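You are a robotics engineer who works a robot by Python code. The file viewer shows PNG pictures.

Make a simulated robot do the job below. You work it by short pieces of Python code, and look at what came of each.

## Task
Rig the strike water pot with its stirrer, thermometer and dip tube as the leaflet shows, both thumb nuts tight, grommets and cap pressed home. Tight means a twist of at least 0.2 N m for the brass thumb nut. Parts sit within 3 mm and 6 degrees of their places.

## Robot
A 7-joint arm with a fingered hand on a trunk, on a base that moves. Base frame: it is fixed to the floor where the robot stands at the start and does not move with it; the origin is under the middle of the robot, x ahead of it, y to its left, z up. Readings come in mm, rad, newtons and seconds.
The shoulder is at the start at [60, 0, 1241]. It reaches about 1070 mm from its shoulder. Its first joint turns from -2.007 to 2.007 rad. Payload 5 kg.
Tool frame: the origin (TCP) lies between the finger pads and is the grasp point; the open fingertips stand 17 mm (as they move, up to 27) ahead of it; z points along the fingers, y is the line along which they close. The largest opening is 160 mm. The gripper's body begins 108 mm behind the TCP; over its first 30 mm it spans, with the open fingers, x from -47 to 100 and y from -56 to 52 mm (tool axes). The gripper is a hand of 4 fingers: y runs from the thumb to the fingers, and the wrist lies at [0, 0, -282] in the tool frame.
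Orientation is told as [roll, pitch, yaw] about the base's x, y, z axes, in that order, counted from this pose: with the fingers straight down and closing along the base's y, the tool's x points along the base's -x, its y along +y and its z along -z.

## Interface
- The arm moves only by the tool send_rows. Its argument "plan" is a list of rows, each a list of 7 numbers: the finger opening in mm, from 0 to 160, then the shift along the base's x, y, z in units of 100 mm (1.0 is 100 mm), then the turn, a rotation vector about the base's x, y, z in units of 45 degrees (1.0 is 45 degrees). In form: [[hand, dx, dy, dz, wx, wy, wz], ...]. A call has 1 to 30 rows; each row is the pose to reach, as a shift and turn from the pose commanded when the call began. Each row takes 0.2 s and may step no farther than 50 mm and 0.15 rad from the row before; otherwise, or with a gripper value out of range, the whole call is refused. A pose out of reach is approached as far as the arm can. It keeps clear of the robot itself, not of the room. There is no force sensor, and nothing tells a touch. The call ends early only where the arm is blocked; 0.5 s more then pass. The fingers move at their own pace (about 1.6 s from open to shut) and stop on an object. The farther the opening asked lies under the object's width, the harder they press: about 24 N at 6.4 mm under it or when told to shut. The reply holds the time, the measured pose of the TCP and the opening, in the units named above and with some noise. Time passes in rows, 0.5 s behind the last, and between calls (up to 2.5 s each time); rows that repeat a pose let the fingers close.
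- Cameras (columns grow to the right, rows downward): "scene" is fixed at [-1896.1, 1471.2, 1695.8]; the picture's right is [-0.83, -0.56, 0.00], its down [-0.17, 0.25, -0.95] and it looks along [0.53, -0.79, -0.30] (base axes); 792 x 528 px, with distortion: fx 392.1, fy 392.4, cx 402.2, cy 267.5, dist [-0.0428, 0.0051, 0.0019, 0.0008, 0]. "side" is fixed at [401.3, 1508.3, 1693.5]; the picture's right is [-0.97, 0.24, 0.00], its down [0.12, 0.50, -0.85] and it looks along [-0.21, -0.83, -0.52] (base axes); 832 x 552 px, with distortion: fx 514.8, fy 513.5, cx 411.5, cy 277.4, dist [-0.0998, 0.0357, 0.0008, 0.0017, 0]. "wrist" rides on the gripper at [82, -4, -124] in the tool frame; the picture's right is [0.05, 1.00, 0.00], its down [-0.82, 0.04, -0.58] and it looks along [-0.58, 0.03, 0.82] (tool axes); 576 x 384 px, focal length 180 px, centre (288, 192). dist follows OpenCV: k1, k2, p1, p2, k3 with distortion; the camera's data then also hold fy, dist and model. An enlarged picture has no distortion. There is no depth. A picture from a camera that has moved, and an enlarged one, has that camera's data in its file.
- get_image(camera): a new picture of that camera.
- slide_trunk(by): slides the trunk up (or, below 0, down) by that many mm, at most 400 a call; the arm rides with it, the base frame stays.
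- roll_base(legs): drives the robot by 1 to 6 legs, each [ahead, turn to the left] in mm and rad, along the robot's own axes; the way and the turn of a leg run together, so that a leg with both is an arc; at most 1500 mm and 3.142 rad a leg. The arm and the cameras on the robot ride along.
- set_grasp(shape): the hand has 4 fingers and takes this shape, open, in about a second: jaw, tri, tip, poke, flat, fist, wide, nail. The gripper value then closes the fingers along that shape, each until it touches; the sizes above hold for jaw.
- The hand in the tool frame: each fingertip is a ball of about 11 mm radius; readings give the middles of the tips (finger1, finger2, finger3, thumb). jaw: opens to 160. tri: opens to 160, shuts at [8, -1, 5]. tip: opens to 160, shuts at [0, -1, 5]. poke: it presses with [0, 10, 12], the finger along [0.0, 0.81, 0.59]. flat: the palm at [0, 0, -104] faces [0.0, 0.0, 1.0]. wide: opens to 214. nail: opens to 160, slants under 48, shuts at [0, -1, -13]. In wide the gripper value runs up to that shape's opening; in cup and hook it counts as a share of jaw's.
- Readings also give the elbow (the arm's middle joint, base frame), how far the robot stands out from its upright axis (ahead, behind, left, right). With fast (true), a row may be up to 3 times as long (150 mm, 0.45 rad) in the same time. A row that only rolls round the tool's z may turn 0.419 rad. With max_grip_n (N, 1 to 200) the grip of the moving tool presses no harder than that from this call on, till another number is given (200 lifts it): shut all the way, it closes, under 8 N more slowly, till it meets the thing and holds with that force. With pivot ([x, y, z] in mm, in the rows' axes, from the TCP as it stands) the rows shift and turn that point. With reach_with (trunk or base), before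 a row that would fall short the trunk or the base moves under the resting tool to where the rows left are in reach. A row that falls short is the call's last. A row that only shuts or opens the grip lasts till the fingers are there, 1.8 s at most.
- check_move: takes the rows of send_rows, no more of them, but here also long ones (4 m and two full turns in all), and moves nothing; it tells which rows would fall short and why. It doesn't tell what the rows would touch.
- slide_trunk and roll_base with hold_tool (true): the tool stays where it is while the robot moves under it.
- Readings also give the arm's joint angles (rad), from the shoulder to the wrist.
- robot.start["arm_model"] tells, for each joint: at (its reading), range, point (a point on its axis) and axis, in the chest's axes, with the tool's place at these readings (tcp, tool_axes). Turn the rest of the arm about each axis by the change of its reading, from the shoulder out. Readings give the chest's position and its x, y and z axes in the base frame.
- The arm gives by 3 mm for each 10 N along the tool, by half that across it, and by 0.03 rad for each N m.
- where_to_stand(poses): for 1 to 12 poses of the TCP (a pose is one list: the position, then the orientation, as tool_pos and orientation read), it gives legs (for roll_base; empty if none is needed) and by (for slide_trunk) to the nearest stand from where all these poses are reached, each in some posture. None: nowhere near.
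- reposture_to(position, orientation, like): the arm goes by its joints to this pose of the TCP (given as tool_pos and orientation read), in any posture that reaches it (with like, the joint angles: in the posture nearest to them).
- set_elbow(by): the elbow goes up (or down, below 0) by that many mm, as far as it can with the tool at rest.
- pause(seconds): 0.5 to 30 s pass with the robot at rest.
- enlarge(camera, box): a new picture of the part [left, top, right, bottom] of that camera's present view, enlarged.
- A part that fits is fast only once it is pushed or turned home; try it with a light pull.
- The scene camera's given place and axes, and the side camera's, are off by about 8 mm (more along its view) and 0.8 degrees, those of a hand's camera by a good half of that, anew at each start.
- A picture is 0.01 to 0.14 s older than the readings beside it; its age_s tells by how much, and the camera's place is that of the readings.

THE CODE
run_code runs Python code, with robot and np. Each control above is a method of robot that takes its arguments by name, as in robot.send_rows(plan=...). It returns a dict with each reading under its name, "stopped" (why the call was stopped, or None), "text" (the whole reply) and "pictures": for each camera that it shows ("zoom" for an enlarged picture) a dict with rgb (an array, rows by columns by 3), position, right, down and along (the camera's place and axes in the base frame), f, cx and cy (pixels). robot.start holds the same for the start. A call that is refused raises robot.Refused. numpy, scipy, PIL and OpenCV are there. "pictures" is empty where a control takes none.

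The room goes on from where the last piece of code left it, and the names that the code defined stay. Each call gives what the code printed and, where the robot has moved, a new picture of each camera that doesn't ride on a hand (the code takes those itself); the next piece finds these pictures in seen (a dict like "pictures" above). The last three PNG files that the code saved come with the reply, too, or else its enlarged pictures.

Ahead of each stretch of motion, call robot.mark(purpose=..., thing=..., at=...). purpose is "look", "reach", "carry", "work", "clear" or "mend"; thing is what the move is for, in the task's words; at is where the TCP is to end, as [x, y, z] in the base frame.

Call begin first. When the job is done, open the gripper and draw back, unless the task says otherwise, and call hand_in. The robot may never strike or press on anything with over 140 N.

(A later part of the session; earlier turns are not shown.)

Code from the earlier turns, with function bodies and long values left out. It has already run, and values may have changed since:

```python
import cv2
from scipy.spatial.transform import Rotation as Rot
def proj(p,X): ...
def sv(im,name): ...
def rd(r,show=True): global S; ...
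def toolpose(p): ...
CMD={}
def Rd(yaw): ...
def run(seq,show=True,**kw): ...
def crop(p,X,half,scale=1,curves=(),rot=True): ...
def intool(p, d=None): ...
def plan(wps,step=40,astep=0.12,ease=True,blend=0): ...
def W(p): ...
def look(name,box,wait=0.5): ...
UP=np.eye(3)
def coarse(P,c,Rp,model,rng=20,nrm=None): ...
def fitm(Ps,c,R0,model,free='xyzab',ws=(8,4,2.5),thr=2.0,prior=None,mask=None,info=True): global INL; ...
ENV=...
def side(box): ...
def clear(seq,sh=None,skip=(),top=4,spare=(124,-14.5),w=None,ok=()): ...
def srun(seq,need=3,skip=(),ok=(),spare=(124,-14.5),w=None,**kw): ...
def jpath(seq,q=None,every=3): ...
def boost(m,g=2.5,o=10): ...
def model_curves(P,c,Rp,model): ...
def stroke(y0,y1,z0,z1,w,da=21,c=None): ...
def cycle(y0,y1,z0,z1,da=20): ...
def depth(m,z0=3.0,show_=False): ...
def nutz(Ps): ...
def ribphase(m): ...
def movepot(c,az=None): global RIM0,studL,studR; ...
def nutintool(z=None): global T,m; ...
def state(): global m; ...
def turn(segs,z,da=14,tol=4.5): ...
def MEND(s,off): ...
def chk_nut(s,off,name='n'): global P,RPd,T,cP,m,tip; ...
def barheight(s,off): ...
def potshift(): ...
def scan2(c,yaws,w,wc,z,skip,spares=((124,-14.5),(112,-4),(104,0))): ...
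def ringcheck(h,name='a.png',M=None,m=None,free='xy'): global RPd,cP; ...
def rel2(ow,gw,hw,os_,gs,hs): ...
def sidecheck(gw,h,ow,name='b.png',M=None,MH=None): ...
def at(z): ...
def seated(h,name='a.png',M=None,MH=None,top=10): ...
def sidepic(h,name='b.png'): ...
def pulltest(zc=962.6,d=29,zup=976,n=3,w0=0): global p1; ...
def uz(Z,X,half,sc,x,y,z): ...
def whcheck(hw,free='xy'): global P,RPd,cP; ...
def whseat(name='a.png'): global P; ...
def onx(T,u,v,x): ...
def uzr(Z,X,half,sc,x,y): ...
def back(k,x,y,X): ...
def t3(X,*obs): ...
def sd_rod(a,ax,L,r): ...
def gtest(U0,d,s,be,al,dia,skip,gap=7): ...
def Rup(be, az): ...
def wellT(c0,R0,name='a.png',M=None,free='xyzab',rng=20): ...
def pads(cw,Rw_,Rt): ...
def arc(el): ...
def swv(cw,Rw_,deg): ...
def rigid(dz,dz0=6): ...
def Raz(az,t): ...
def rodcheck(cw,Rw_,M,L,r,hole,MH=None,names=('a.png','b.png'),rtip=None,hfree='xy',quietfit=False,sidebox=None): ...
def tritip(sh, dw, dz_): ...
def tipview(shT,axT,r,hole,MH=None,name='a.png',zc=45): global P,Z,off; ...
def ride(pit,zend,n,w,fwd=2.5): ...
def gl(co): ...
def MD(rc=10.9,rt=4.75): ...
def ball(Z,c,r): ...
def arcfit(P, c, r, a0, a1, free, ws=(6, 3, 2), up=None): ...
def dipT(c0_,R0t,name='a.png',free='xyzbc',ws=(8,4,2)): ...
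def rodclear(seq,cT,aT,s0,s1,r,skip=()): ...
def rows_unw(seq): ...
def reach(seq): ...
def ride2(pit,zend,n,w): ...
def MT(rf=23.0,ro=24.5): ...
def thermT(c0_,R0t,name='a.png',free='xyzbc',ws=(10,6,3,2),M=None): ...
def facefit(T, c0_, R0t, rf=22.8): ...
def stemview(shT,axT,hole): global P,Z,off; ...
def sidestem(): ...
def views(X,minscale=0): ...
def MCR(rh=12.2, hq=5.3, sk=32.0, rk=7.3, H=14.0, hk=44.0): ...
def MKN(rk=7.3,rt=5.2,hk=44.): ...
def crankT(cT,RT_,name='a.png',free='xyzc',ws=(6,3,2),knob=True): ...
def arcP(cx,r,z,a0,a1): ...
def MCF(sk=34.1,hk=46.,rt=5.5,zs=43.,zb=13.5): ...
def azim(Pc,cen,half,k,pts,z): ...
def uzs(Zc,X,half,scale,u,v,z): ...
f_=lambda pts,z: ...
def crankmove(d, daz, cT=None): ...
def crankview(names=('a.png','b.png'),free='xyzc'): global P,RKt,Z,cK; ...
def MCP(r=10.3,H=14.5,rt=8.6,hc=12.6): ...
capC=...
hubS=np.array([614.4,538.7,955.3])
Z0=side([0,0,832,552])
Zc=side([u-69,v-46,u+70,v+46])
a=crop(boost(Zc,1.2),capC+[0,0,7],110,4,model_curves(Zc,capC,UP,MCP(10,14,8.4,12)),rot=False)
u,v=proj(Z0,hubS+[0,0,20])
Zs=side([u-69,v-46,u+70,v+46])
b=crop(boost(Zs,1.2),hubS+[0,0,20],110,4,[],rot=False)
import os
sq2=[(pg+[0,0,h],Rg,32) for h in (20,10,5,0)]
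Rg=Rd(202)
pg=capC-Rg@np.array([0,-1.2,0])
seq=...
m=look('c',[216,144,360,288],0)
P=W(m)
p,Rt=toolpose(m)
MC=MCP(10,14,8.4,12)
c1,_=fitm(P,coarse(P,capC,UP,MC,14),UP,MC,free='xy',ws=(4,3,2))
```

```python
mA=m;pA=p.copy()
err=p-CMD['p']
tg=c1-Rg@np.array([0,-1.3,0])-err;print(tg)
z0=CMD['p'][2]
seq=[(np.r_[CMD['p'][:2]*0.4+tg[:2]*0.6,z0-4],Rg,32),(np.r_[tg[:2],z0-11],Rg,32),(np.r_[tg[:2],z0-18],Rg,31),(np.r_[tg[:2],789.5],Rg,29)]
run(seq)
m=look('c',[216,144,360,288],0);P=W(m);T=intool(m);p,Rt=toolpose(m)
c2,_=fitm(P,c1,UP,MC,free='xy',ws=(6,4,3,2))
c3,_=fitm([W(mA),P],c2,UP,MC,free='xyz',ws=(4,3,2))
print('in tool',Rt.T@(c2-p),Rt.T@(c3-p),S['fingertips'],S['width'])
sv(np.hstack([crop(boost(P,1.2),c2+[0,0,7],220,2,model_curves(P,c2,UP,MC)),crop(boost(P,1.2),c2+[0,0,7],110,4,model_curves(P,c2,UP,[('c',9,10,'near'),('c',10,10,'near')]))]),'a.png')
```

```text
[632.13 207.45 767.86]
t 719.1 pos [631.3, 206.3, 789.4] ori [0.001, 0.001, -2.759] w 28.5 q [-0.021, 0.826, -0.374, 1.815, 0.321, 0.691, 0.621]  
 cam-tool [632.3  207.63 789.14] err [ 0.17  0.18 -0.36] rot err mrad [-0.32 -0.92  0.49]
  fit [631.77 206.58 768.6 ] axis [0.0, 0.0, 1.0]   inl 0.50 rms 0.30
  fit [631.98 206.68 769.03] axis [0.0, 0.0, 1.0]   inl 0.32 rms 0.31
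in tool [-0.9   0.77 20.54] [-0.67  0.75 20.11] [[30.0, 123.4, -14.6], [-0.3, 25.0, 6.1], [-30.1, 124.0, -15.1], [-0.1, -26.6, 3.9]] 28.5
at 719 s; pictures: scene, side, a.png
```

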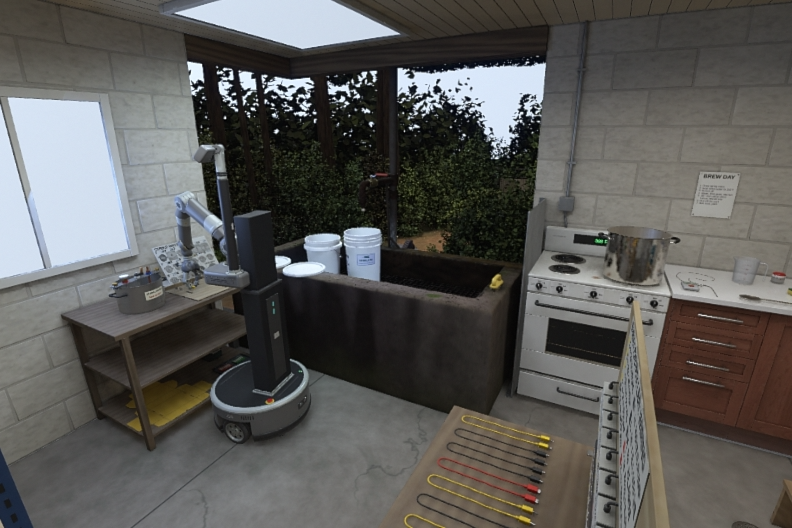

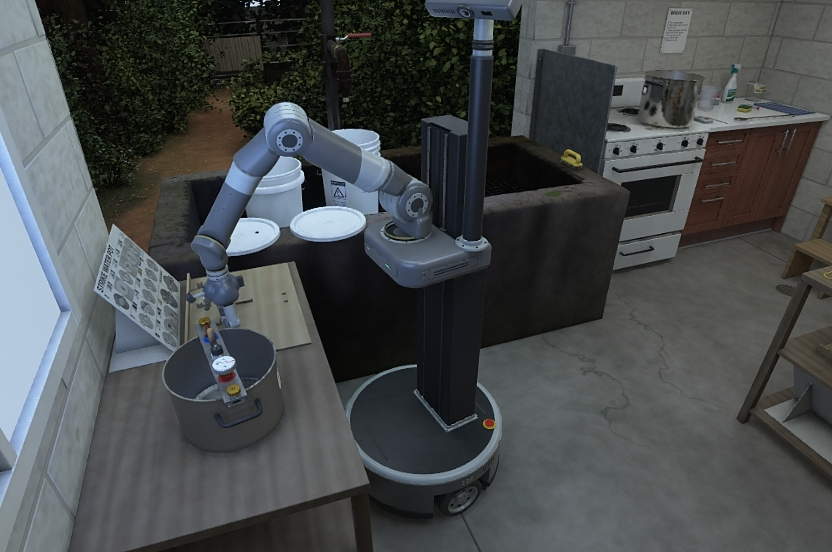

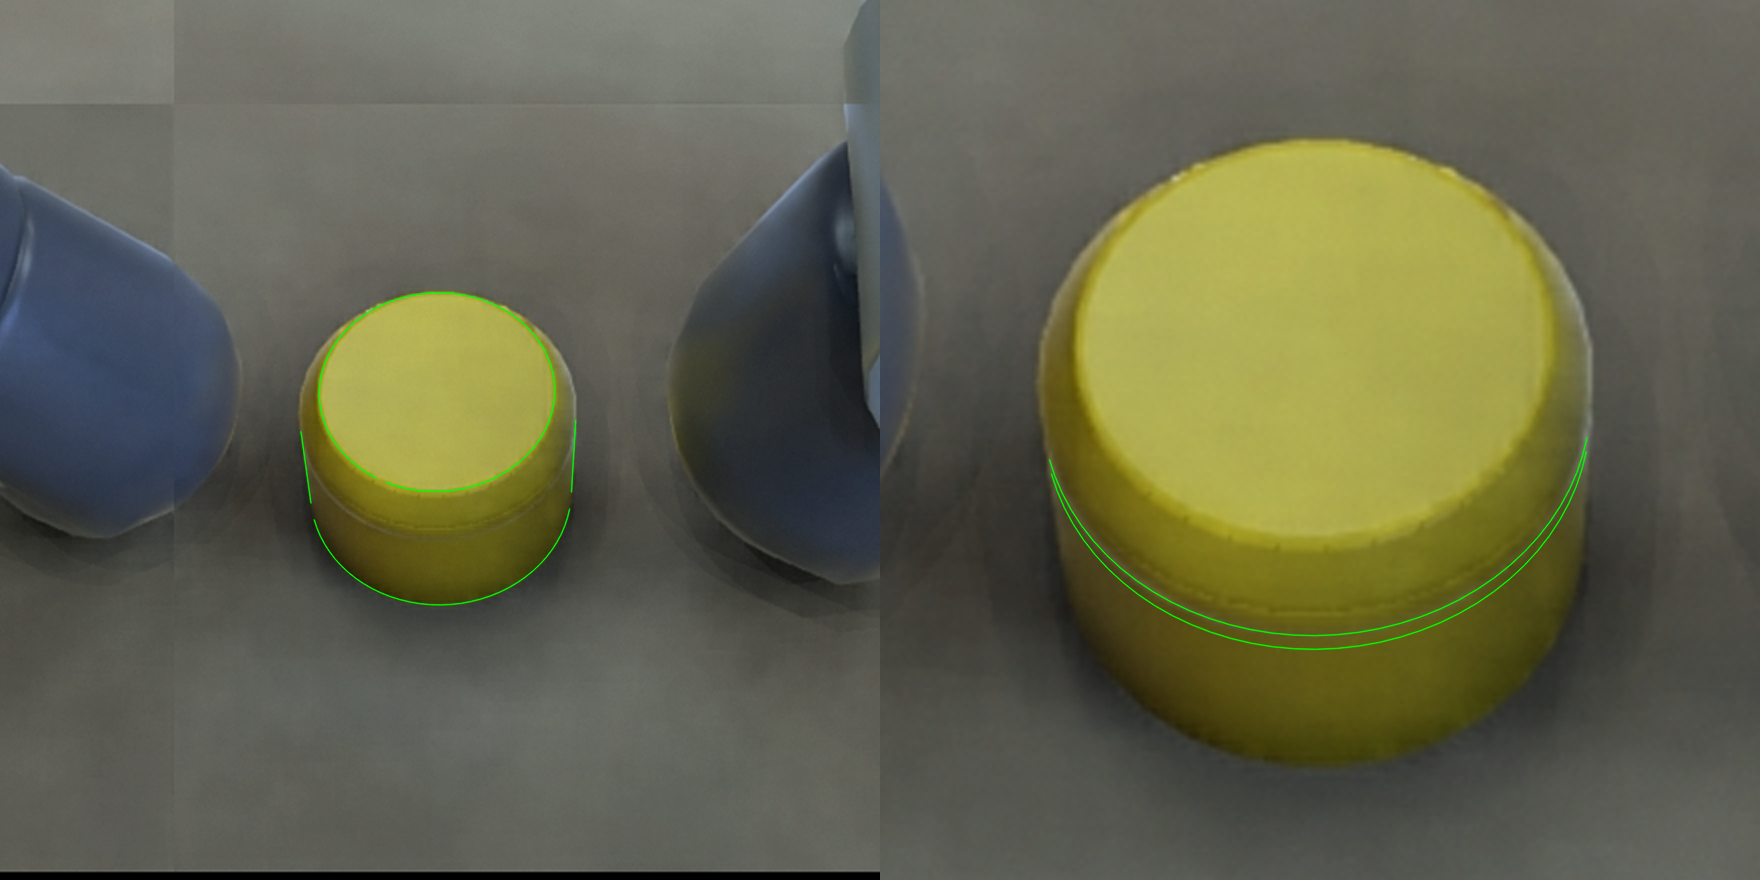

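```python
d=Rt@(Rt.T@(c2-p)-np.array([0,-0.5,0]));xy=CMD['p'][:2]+d[:2];print(d)
g=lambda z:np.r_[xy,z]
run([(g(787),Rg,28),(g(785.8),Rg,25),(g(785.8),Rg,17),(g(785.8),Rg,0),(g(785.8),Rg,0),(g(785.8),Rg,0),(g(785.8),Rg,0)],max_grip_n=9)
m=look('c',[216,144,360,288],0);P=W(m);T=intool(m);p,Rt=toolpose(m)
cT,RcT=fitm(T,Rt.T@(c2-p),Rt.T@UP,MC,free='xyab',ws=(6,4,3,2),prior=[3,3,3,5,5,5])
print(S['fingertips'],S['width'])
sv(crop(boost(T,1.2),cT+[0,0,-7],220,2,model_curves(T,cT,RcT,MC)),'a.png')
```

```text
[ -0.34  -1.52 -20.54]
t 721.7 pos [631.8, 204.9, 788.2] ori [0.001, 0.003, -2.759] w 18.0 q [-0.017, 0.831, -0.372, 1.812, 0.325, 0.688, 0.62]  
 cam-tool [632.28 206.75 786.75] err [0.49 0.82 0.95] rot err mrad [ 0.11 -0.66  0.95]
  fit [-0.42 -0.09 18.15] axis [-0.023, -0.028, -0.999]   inl 0.14 rms 0.42
[[29.4, 104.2, 1.0], [-0.6, 16.4, 5.3], [-29.9, 99.1, 2.5], [-0.5, -21.0, 2.7]] 18.0
at 722 s; pictures: scene, side, a.png
```

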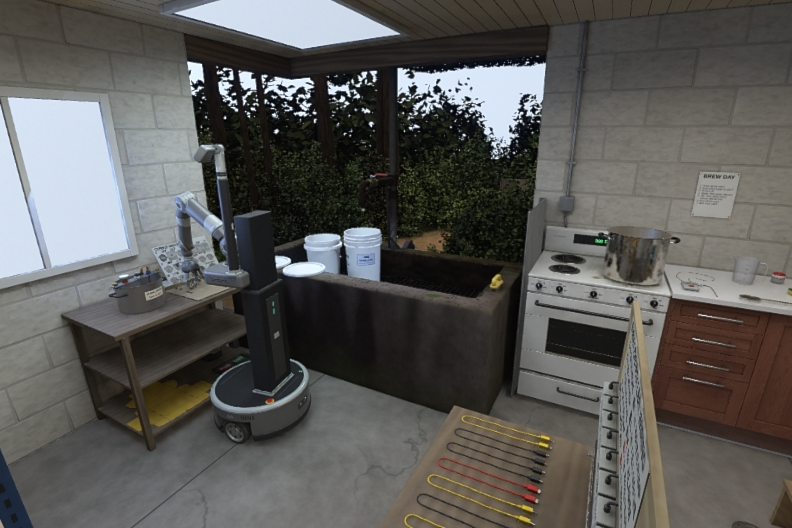

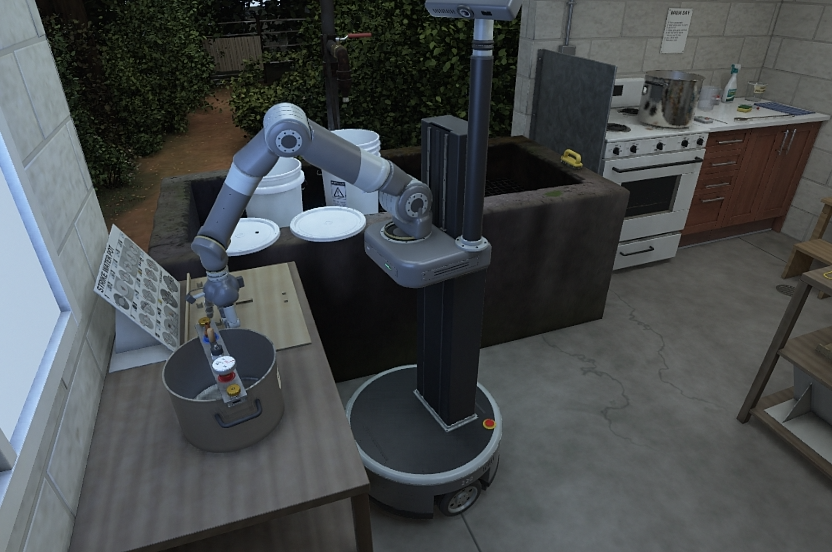

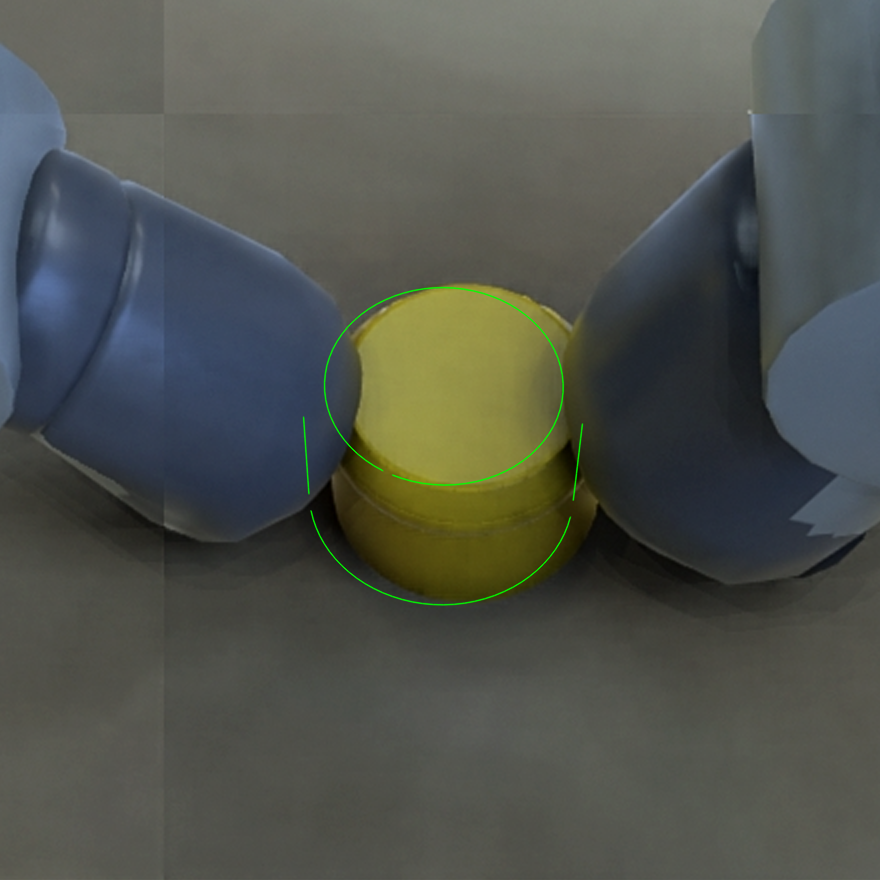

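```python
robot.mark(purpose='carry',thing='yellow cap',at=[614.4,538.7,990])
mG=m
run([(g(787),Rg,0),(g(789),Rg,0),(g(792),Rg,0),(g(795),Rg,0)])
m=look('c',[216,144,360,288],0);P=W(m);T=intool(m);p,Rt=toolpose(m)
print(S['fingertips'],S['width'])
X=np.array([0,-1.5,11.])
sv(np.hstack([crop(boost(intool(mG),1.2),X,147,3,[]),crop(boost(T,1.2),X,147,3,[])]),'a.png')
```

```text
t 723.0 pos [632.1, 205.1, 796.2] ori [0.001, 0.001, -2.759] w 16.4 q [-0.024, 0.813, -0.38, 1.819, 0.312, 0.702, 0.621]  
 cam-tool [631.1  207.03 795.87] err [-0.69  1.1   0.87] rot err mrad [-0.11 -0.42 -0.48]
[[30.1, 94.2, 4.5], [-0.6, 16.4, 5.3], [-29.9, 99.1, 2.5], [-0.4, -21.6, 3.9]] 16.4
at 723 s; pictures: scene, side, a.png
```

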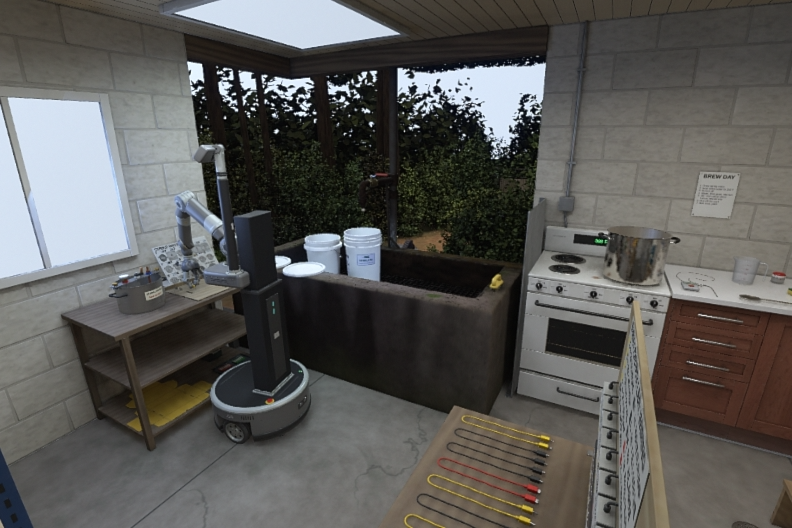

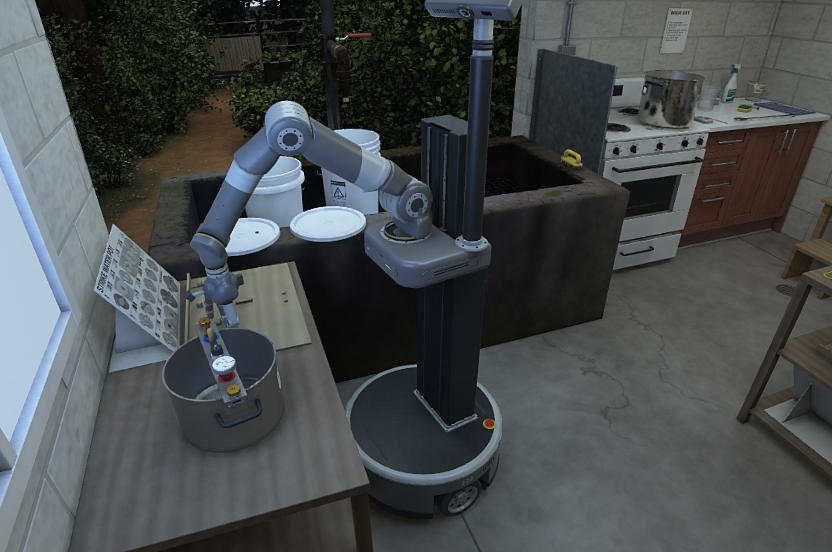

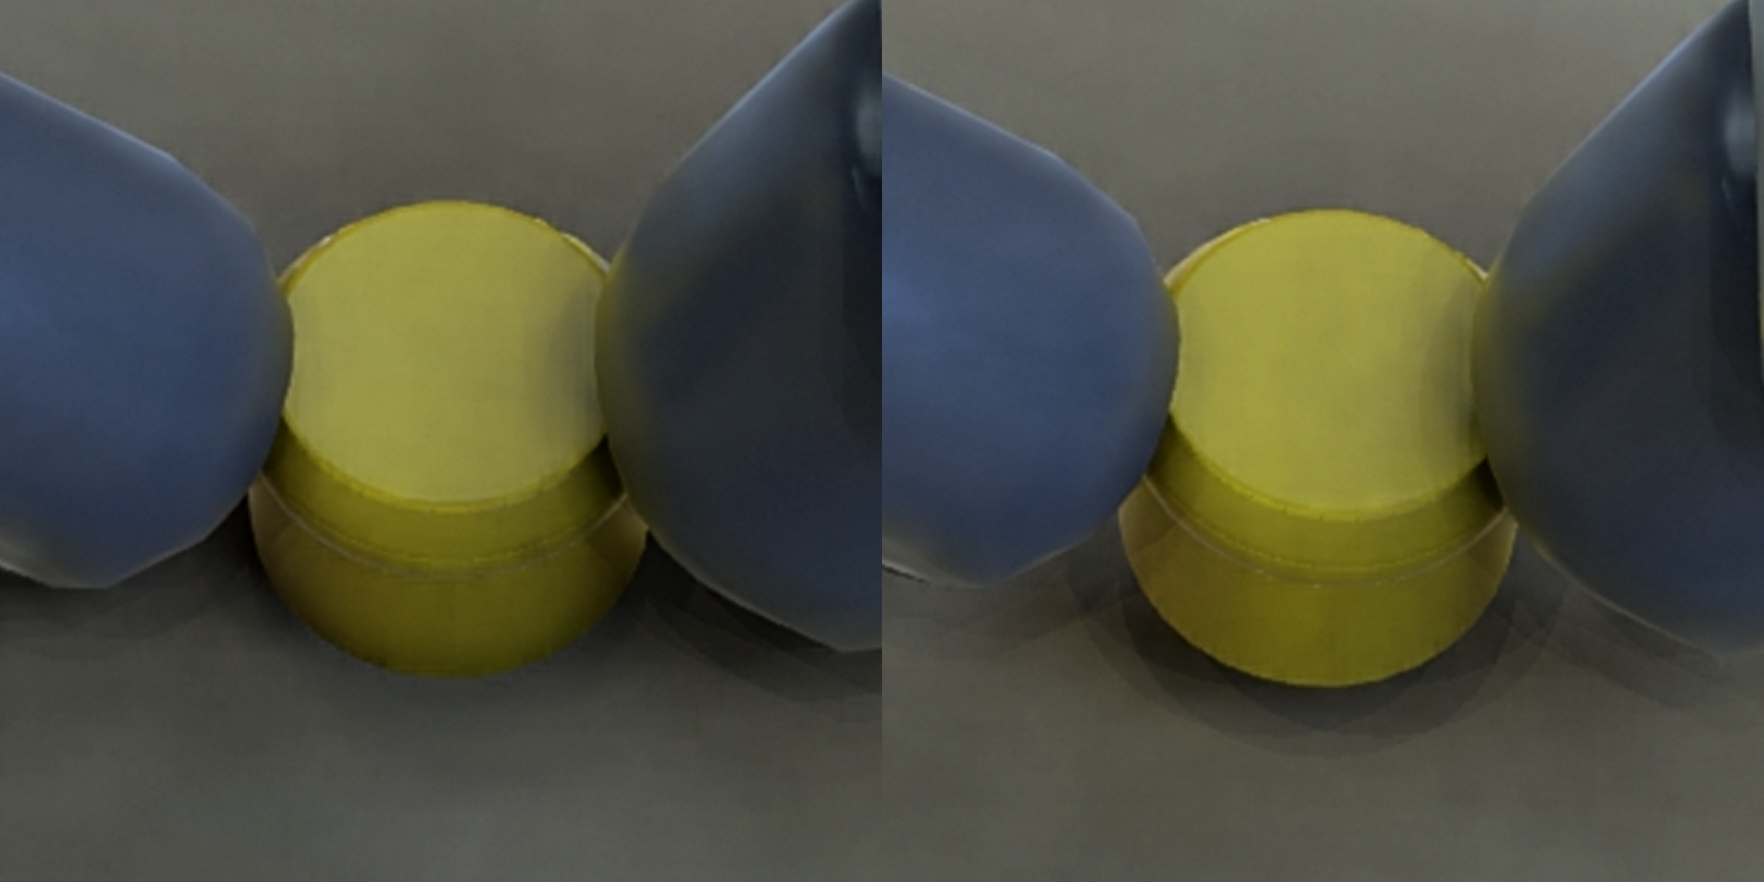

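```python
def yel(P):
    a=np.asarray(P['rgb']).astype(np.float32);y=(a[...,0]+a[...,1])/2-a[...,2]
    return y
Y=yel(T);print(np.percentile(Y,[1,50,90,97,99]))
u,v=proj(T,X);u=int(u);v=int(v)
sv(np.clip(cv2.resize(Y[v-147:v+147,u-147:u+147],None,fx=3,fy=3)[::-1,::-1]*2.5+40,0,255).astype(np.uint8)[...,None].repeat(3,2),'a.png')
```

```text
[-32.    7.   10.5  13.5  68. ]
at 723 s; pictures: a.png
```

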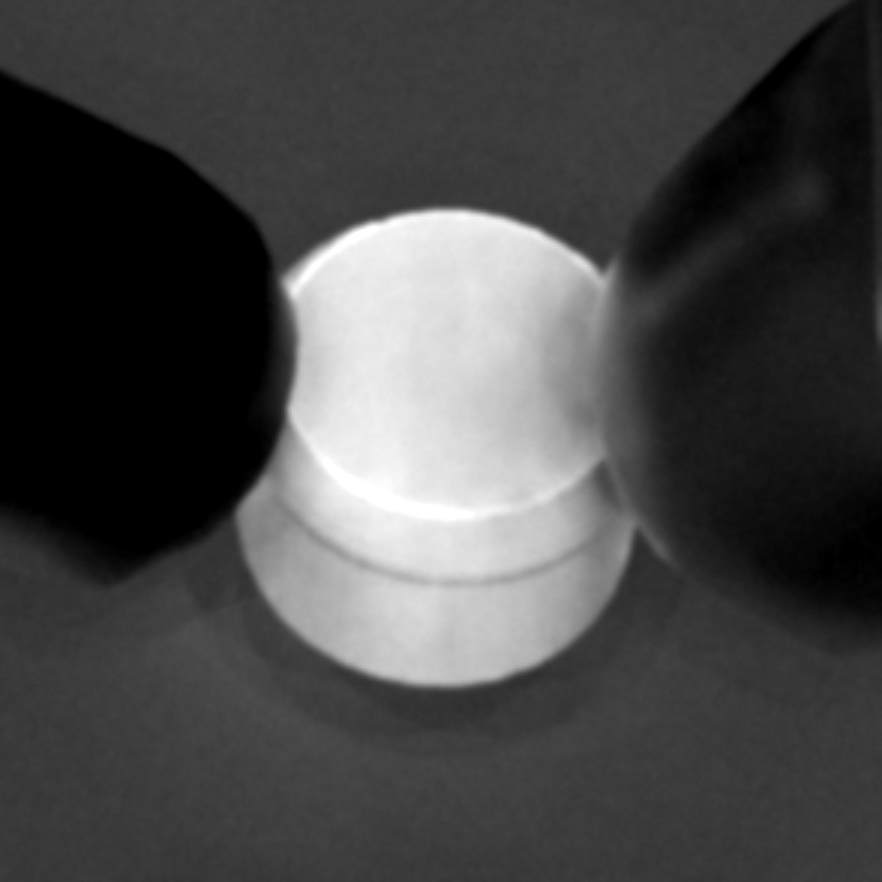

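```python
def yp(P):
    q=dict(P);y=np.clip(yel(P)*2.5+40,0,255).astype(np.uint8);q['rgb']=np.repeat(y[...,None],3,2);q.pop('_sm',None);return q
def arcp(r,z,a0,a1,n=40):
    a=np.radians(np.linspace(a0,a1,n));return ('P',np.c_[r*np.cos(a),r*np.sin(a),np.full(n,z)])
def MCI(r=10,rt=8.5,H=14): return [arcp(rt,H,-50,50),arcp(rt,H,140,220),arcp(r,0,-65,65,60)]
def fitcap(T,c,R,free='xyzab',prior=(3,3,0.6,8,8,8),M=None):
    return fitm(yp(T),c,R,M or MCI(),free=free,ws=(8,5,3,2),prior=list(prior))
R0T=np.diag([1.,-1,-1])
TG=intool(mG);pG,RG=toolpose(mG)
for rt,H in [(8.5,14),(8.4,14),(8.6,14),(8.5,13.5),(8.5,14.5)]:
    print(rt,H);cg,Rgq=fitcap(TG,[-0.4,-1.5,18.15],R0T,free='xyab',M=MCI(10,rt,H))
cT,RcT=fitcap(T,[-0.4,-0.8,18.4],R0T)
sv(np.hstack([crop(boost(TG,1.2),X,147,3,model_curves(TG,*fitcap(TG,[-0.4,-1.5,18.15],R0T,free='xyab'),MCI())),crop(boost(T,1.2),X,147,3,model_curves(T,cT,RcT,MCI()))]),'a.png')
```

```text
8.5 14
  fit [-1.01 -2.   18.15] axis [0.03, 0.006, -1.0]   inl 0.67 rms 0.34
8.4 14
  fit [-1.02 -2.   18.15] axis [0.036, 0.007, -0.999]   inl 0.51 rms 0.18
8.6 14
  fit [-0.95 -2.02 18.15] axis [0.021, 0.008, -1.0]   inl 0.83 rms 0.20
8.5 13.5
  fit [-0.9  -2.   18.15] axis [0.01, 0.007, -1.0]   inl 0.66 rms 0.18
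8.5 14.5
  fit [-1.03 -1.99 18.15] axis [0.046, 0.004, -0.999]   inl 0.66 rms 0.31
  fit [-0.29 -1.26 17.69] axis [0.027, -0.063, -0.998]   inl 0.82 rms 0.22
  fit [-1.01 -2.   18.15] axis [0.03, 0.006, -1.0]   inl 0.67 rms 0.34
at 723 s; pictures: a.png
```

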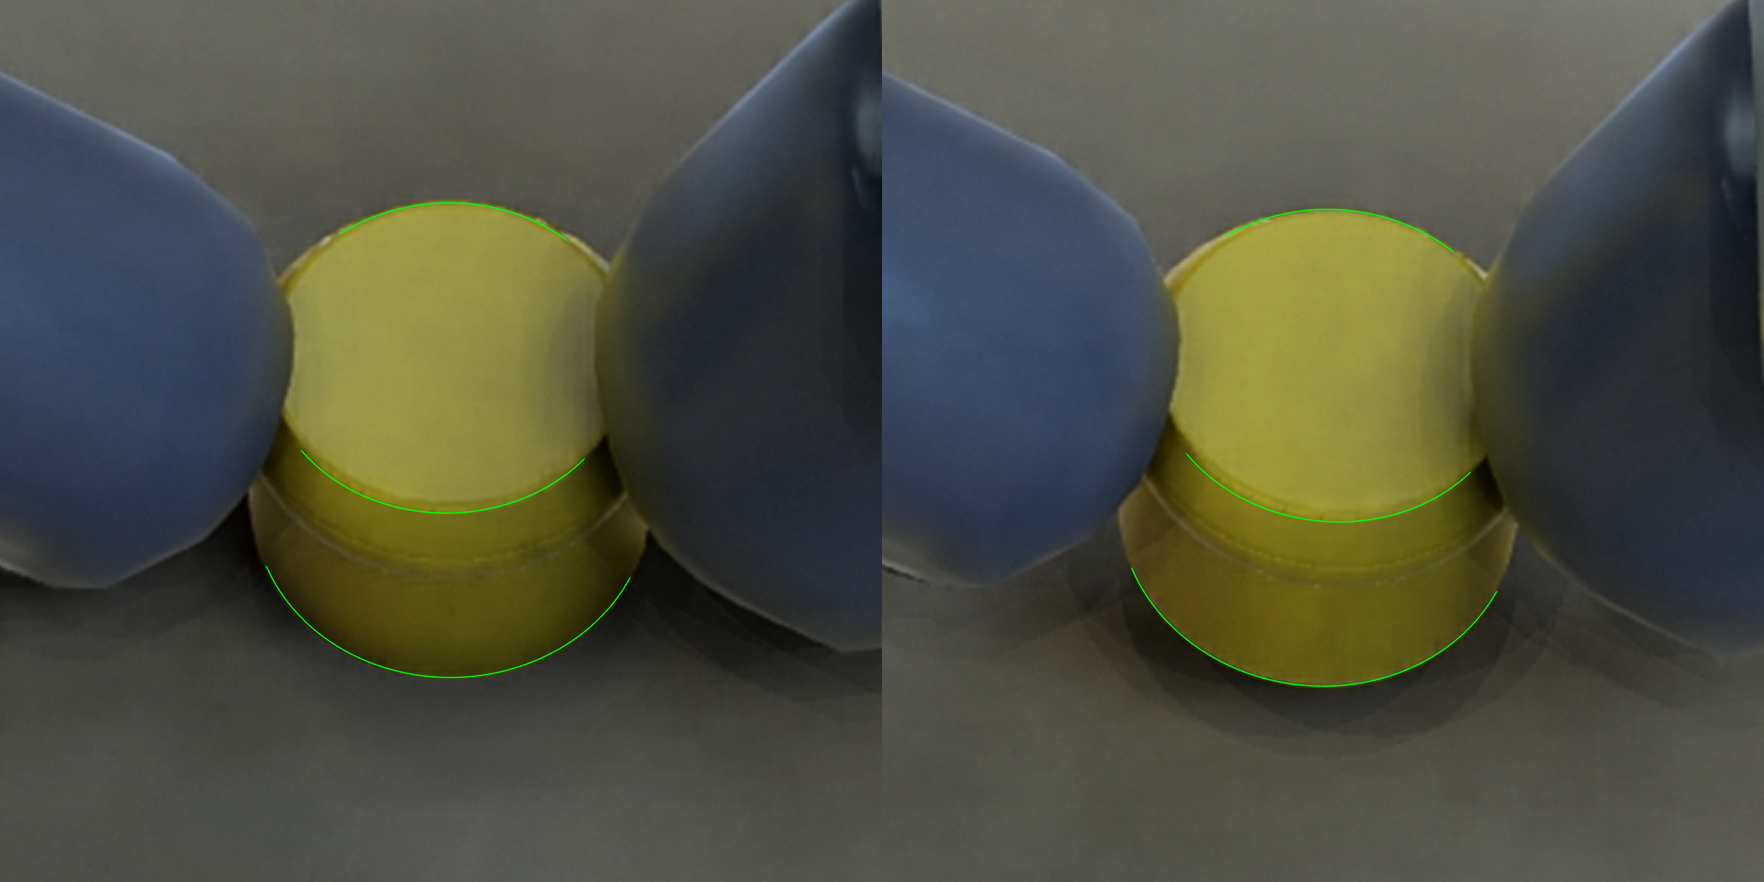

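```python
def yp(P):
    q={k:v for k,v in P.items() if not k.startswith('_sm')};y=np.clip(yel(P)*2.5+40,0,255).astype(np.uint8);q['rgb']=np.repeat(y[...,None],3,2);return q
def MCI(r=10,rt=8.63,H=13.7): return [arcp(rt,H,-50,50),arcp(rt,H,145,215),arcp(r,0,-65,65,60)]
cg,Rgq=fitcap(TG,[-0.4,-1.5,18.15],R0T,free='xyab')
cT,RcT=fitcap(T,[-0.4,-0.8,18.15],R0T,free='xyab')
m=look('c',[216,144,360,288],1.5);T2=intool(m)
cT2,RcT2=fitcap(T2,cT,RcT,free='xyab');print(S['width'],S['fingertips'])
sv(np.hstack([crop(boost(T,1.2),X,147,3,model_curves(T,cT,RcT,MCI())),crop(boost(T2,1.2),X,147,3,model_curves(T,cT,RcT,MCI()))]),'a.png')
def Rlev(axT,yaw):
    R=Rd(yaw);a=R@axT;v=np.cross(a,UP);return Rot.from_rotvec(v/np.linalg.norm(v)*np.arccos(np.clip(a@UP,-1,1))).as_matrix()@R
for yaw in (250,260,270,280,288,295):
    R_=Rlev(RcT2[:,2],yaw);p_=np.r_[hubS[:2],972.]-R_@cT2
    print(yaw,p_.round(1));clear([(p_,R_,17)],top=5,spare=(95,4),skip=('shaft',));clear([(p_,R_,32)],top=5,skip=('shaft',))
```

```text
fit [-0.94 -2.02 18.15] axis [0.009, 0.009, -1.0]   inl 0.69 rms 0.32
  fit [-0.44 -1.25 18.15] axis [0.004, -0.062, -0.998]   inl 0.78 rms 0.26
  fit [-0.42 -1.22 18.15] axis [0.003, -0.064, -0.998]   inl 0.73 rms 0.26
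16.3 [[30.1, 94.2, 4.5], [-0.6, 16.4, 5.3], [-29.9, 99.1, 2.5], [-0.4, -21.6, 3.9]]
250 [[631.1 538.7 979.2]
 [615.7 555.3 979.4]
 [616.9 538.2 990. ]]
Traceback (most recent call last):
  File "code347", line 13, in <module>
    print(yaw,p_.round(1));clear([(p_,R_,17)],top=5,spare=(95,4),skip=('shaft',));clear([(p_,R_,32)],top=5,skip=('shaft',))
                           ~~~~~^^^^^^^^^^^^^^^^^^^^^^^^^^^^^^^^^^^^^^^^^^^^^^^^^
  File "code49", line 10, in clear
    X,r,nm=handpts(ww if w is None else w,sh,spare);X=p+X@R.T;nm=np.array(nm)
                                                      ~^~~~~~
ValueError: operands could not be broadcast together with shapes (3,3) (3,182,3)
at 724 s; pictures: scene, side, a.png
```

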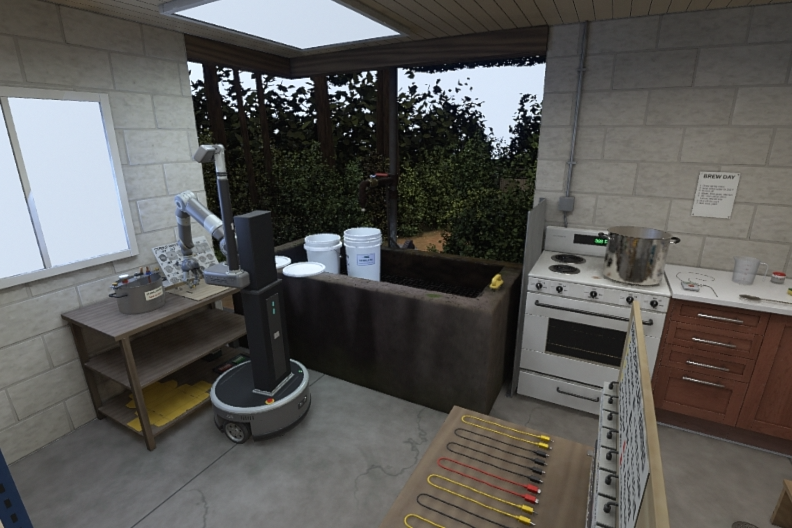

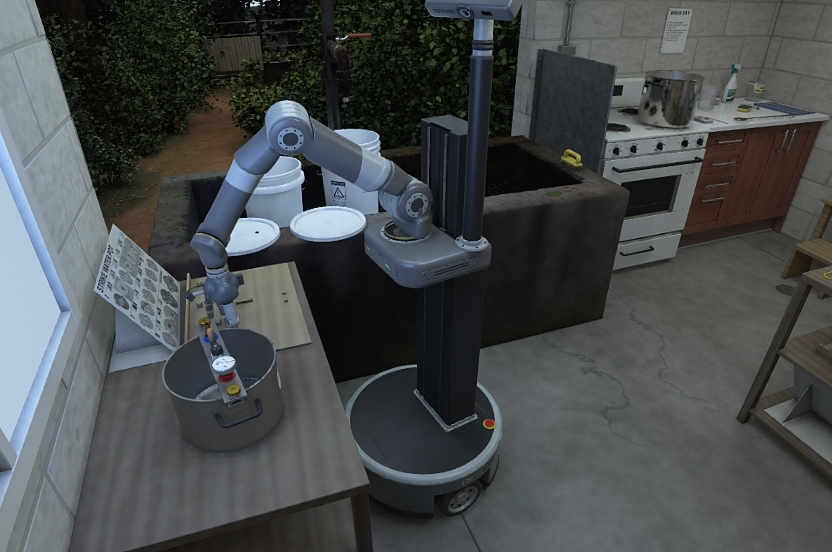

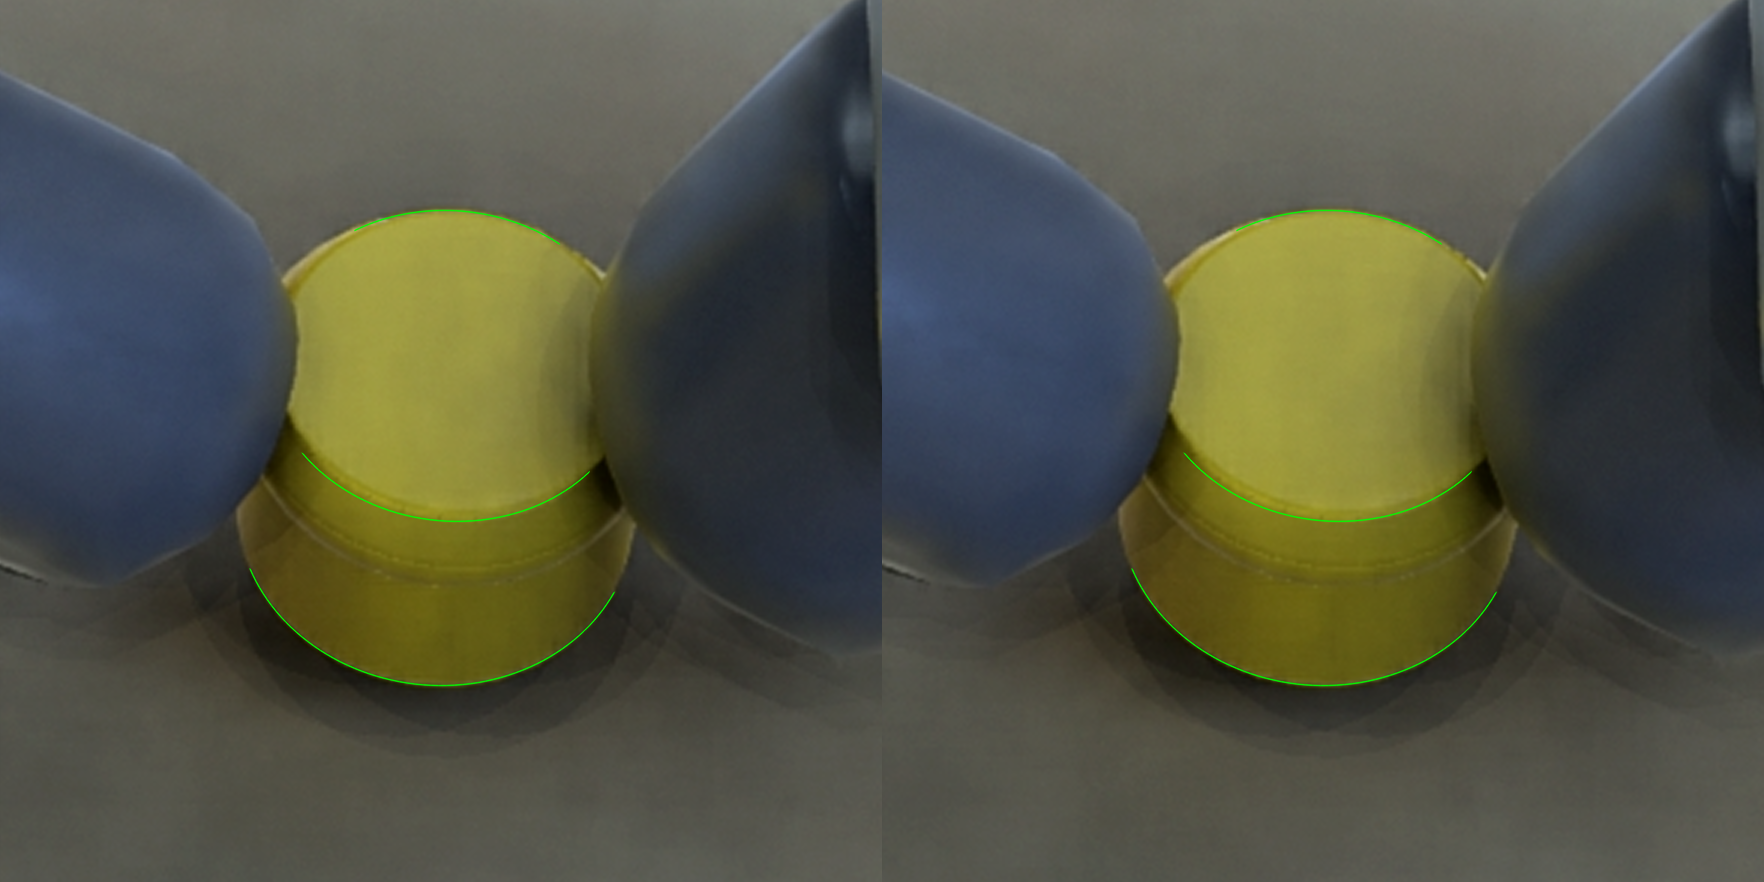

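```python
def Rlev(axT,yaw):
    R=Rd(yaw);a=R@axT;a=a/np.linalg.norm(a);v=np.cross(a,[0,0,1.]);return Rot.from_rotvec(v/np.linalg.norm(v)*np.arccos(np.clip(a[2],-1,1))).as_matrix()@R
axC=RcT2[:,2]-np.array([0.006,0.005,0])
for yaw in (260,275,288):
    R_=Rlev(axC,yaw);p_=np.r_[hubS[:2],972.]-R_@cT2
    print(yaw,p_.round(1));clear([(p_,R_,17)],top=5,spare=(95,4),skip=('shaft',));clear([(p_,R_,32)],top=5,skip=('shaft',))
Rc=Rlev(axC,285);ph=np.r_[hubS[:2],999.]-Rc@cT2
seq=plan([(g(850),Rd(206),0),([630,250,985],Rlev(axC,230),0),([624,380,1048],Rlev(axC,258),0),([615,520,1050],Rlev(axC,283),0),(ph+[0,0,18],Rc,0),(ph,Rc,0)],step=[25,36,38,34,20,14],blend=40)
print(len(seq));clear(seq,top=6,spare=(95,4),w=17,skip=('cap',));reach(seq);jpath(seq)
mn=[]
for p_,R_,w_ in seq:
    Xc=(p_+R_@cT2)[None]+np.array([[10*np.cos(a),10*np.sin(a),0] for a in np.linspace(0,6.28,12)])
    mn.append(min((round(float(f(Xc).min()),1),k) for k,f in ENV.items() if k!='cap'))
print(mn)
```

```text
260 [616.9 538.7 990. ]
  clear: f2-hubS 2.7@0, th-hubS 4.8@0, f2-armS 6.4@0, th-armS 11.0@0, f2-knobS 12.3@0
  clear: f2-hubS 7.8@0, th-hubS 9.1@0, f2-armS 11.1@0, f2-knobS 14.0@0, th-armS 16.4@0
275 [616.8 539.4 990. ]
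  clear: f2-hubS 2.7@0, th-hubS 4.8@0, f2-armS 7.7@0, th-armS 10.0@0, f2-gwhS 17.3@0
  clear: f2-hubS 7.8@0, th-hubS 9.1@0, f2-armS 13.2@0, th-armS 15.3@0, f2-gwhS 19.7@0
288 [616.6 539.9 990. ]
  clear: f2-hubS 2.7@0, th-hubS 4.8@0, f2-armS 8.2@0, th-armS 9.4@0, f2-gwhS 17.1@0
  clear: f2-hubS 7.8@0, th-hubS 9.1@0, f2-armS 13.9@0, th-armS 14.6@0, f2-gwhS 19.4@0
19
  clear: f1-crC 12.8@0, f2-board 20.3@0, th-board 21.3@0, f2-shaft 21.7@18, f3-board 22.3@0, f1-board 22.3@0
every row is in reach
fingertips at the last pose, as now bent (base frame): [[699.0, 592.0, 1005.0], [631.0, 543.0, 1011.0], [719.0, 536.0, 1007.0], [596.0, 534.0, 1014.0]]
[[-0.03  0.79 -0.39  1.82  0.29  0.72  0.61]
 [-0.06  0.64 -0.41  1.82  0.13  0.9   0.5 ]
 [-0.07  0.51 -0.36  1.73 -0.06  1.18  0.26]
 [-0.17  0.47 -0.28  1.64 -0.2   1.32  0.09]
 [-0.26  0.51 -0.18  1.51 -0.29  1.42 -0.05]
 [-0.33  0.61 -0.11  1.36 -0.35  1.49 -0.18]
 [-0.34  0.65 -0.09  1.35 -0.33  1.44 -0.16]]
[(19.2, 'board'), (41.3, 'board'), (68.3, 'board'), (91.5, 'crD'), (118.2, 'crD'), (124.7, 'handleR1'), (120.4, 'bar'), (101.8, 'bar'), (83.2, 'bar'), (69.1, 'nutSR'), (66.6, 'nutSR'), (58.6, 'barbS'), (42.8, 'barbS'), (35.9, 'knobS'), (31.1, 'knobS'), (25.8, 'knobS'), (20.2, 'knobS'), (17.7, 'knobS'), (17.1, 'knobS')]
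at 724 s; pictures: scene, side
```

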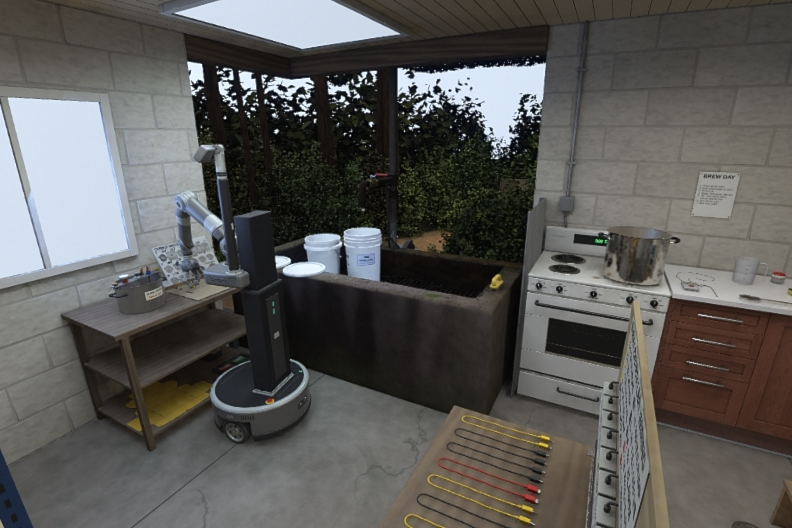

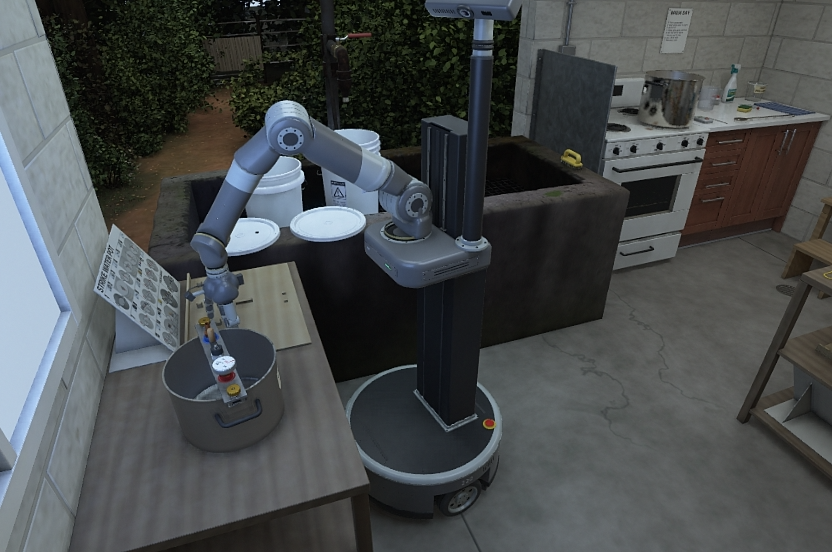

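```python
robot.mark(purpose='carry',thing='yellow cap',at=(ph-[0,0,26]).round(1).tolist())
srun(seq,need=5,spare=(95,4),w=17,skip=('cap',))
m=look('c',[216,144,360,288],0);mH=m;P=W(m);T=intool(m);p,Rt=toolpose(m)
cT,RcT=fitcap(T,cT2,RcT2,free='xyab');print(S['width'],S['fingertips'])
cW=p+Rt@cT;RW=Rt@RcT;print('cap',cW,RW[:,2])
m2=look('c2',[216,192,360,336],0);P2=W(m2)
u,v=proj(side([0,0,832,552]),hubS+[0,0,35]);Z=side([u-69,v-46,u+70,v+46])
a=crop(boost(P2,1.3),hubS+[0,0,32],147,3,model_curves(P2,cW,RW,MCI()))
b=crop(boost(Z,1.4),hubS+[0,0,35],88.2,5,[],rot=False)
n=min(len(a),len(b));sv(np.hstack([a[:n],b[:n]]),'a.png')
```

```text
clear: f1-crC 12.8@0, f2-board 20.3@0, th-board 21.3@0, f2-shaft 21.7@18
t 728.7 pos [616.3, 539.5, 1019.2] ori [-0.066, -0.003, -1.311] w 16.2 q [-0.339, 0.646, -0.086, 1.353, -0.34, 1.433, -0.152]  
 cam-tool [ 616.32  538.72 1018.64] err [-0.35 -1.09  1.62] rot err mrad [-0.69 -4.01 -0.86]
  fit [-0.2  -1.02 18.15] axis [-0.006, -0.09, -0.996]   inl 0.63 rms 0.20
16.2 [[30.1, 94.2, 4.5], [-0.6, 16.4, 5.3], [-29.9, 99.1, 2.5], [-0.4, -21.6, 3.9]]
cap [ 614.26  537.87 1000.6 ] [-0.02 -0.01  1.  ]
at 729 s; pictures: scene, side, a.png
```

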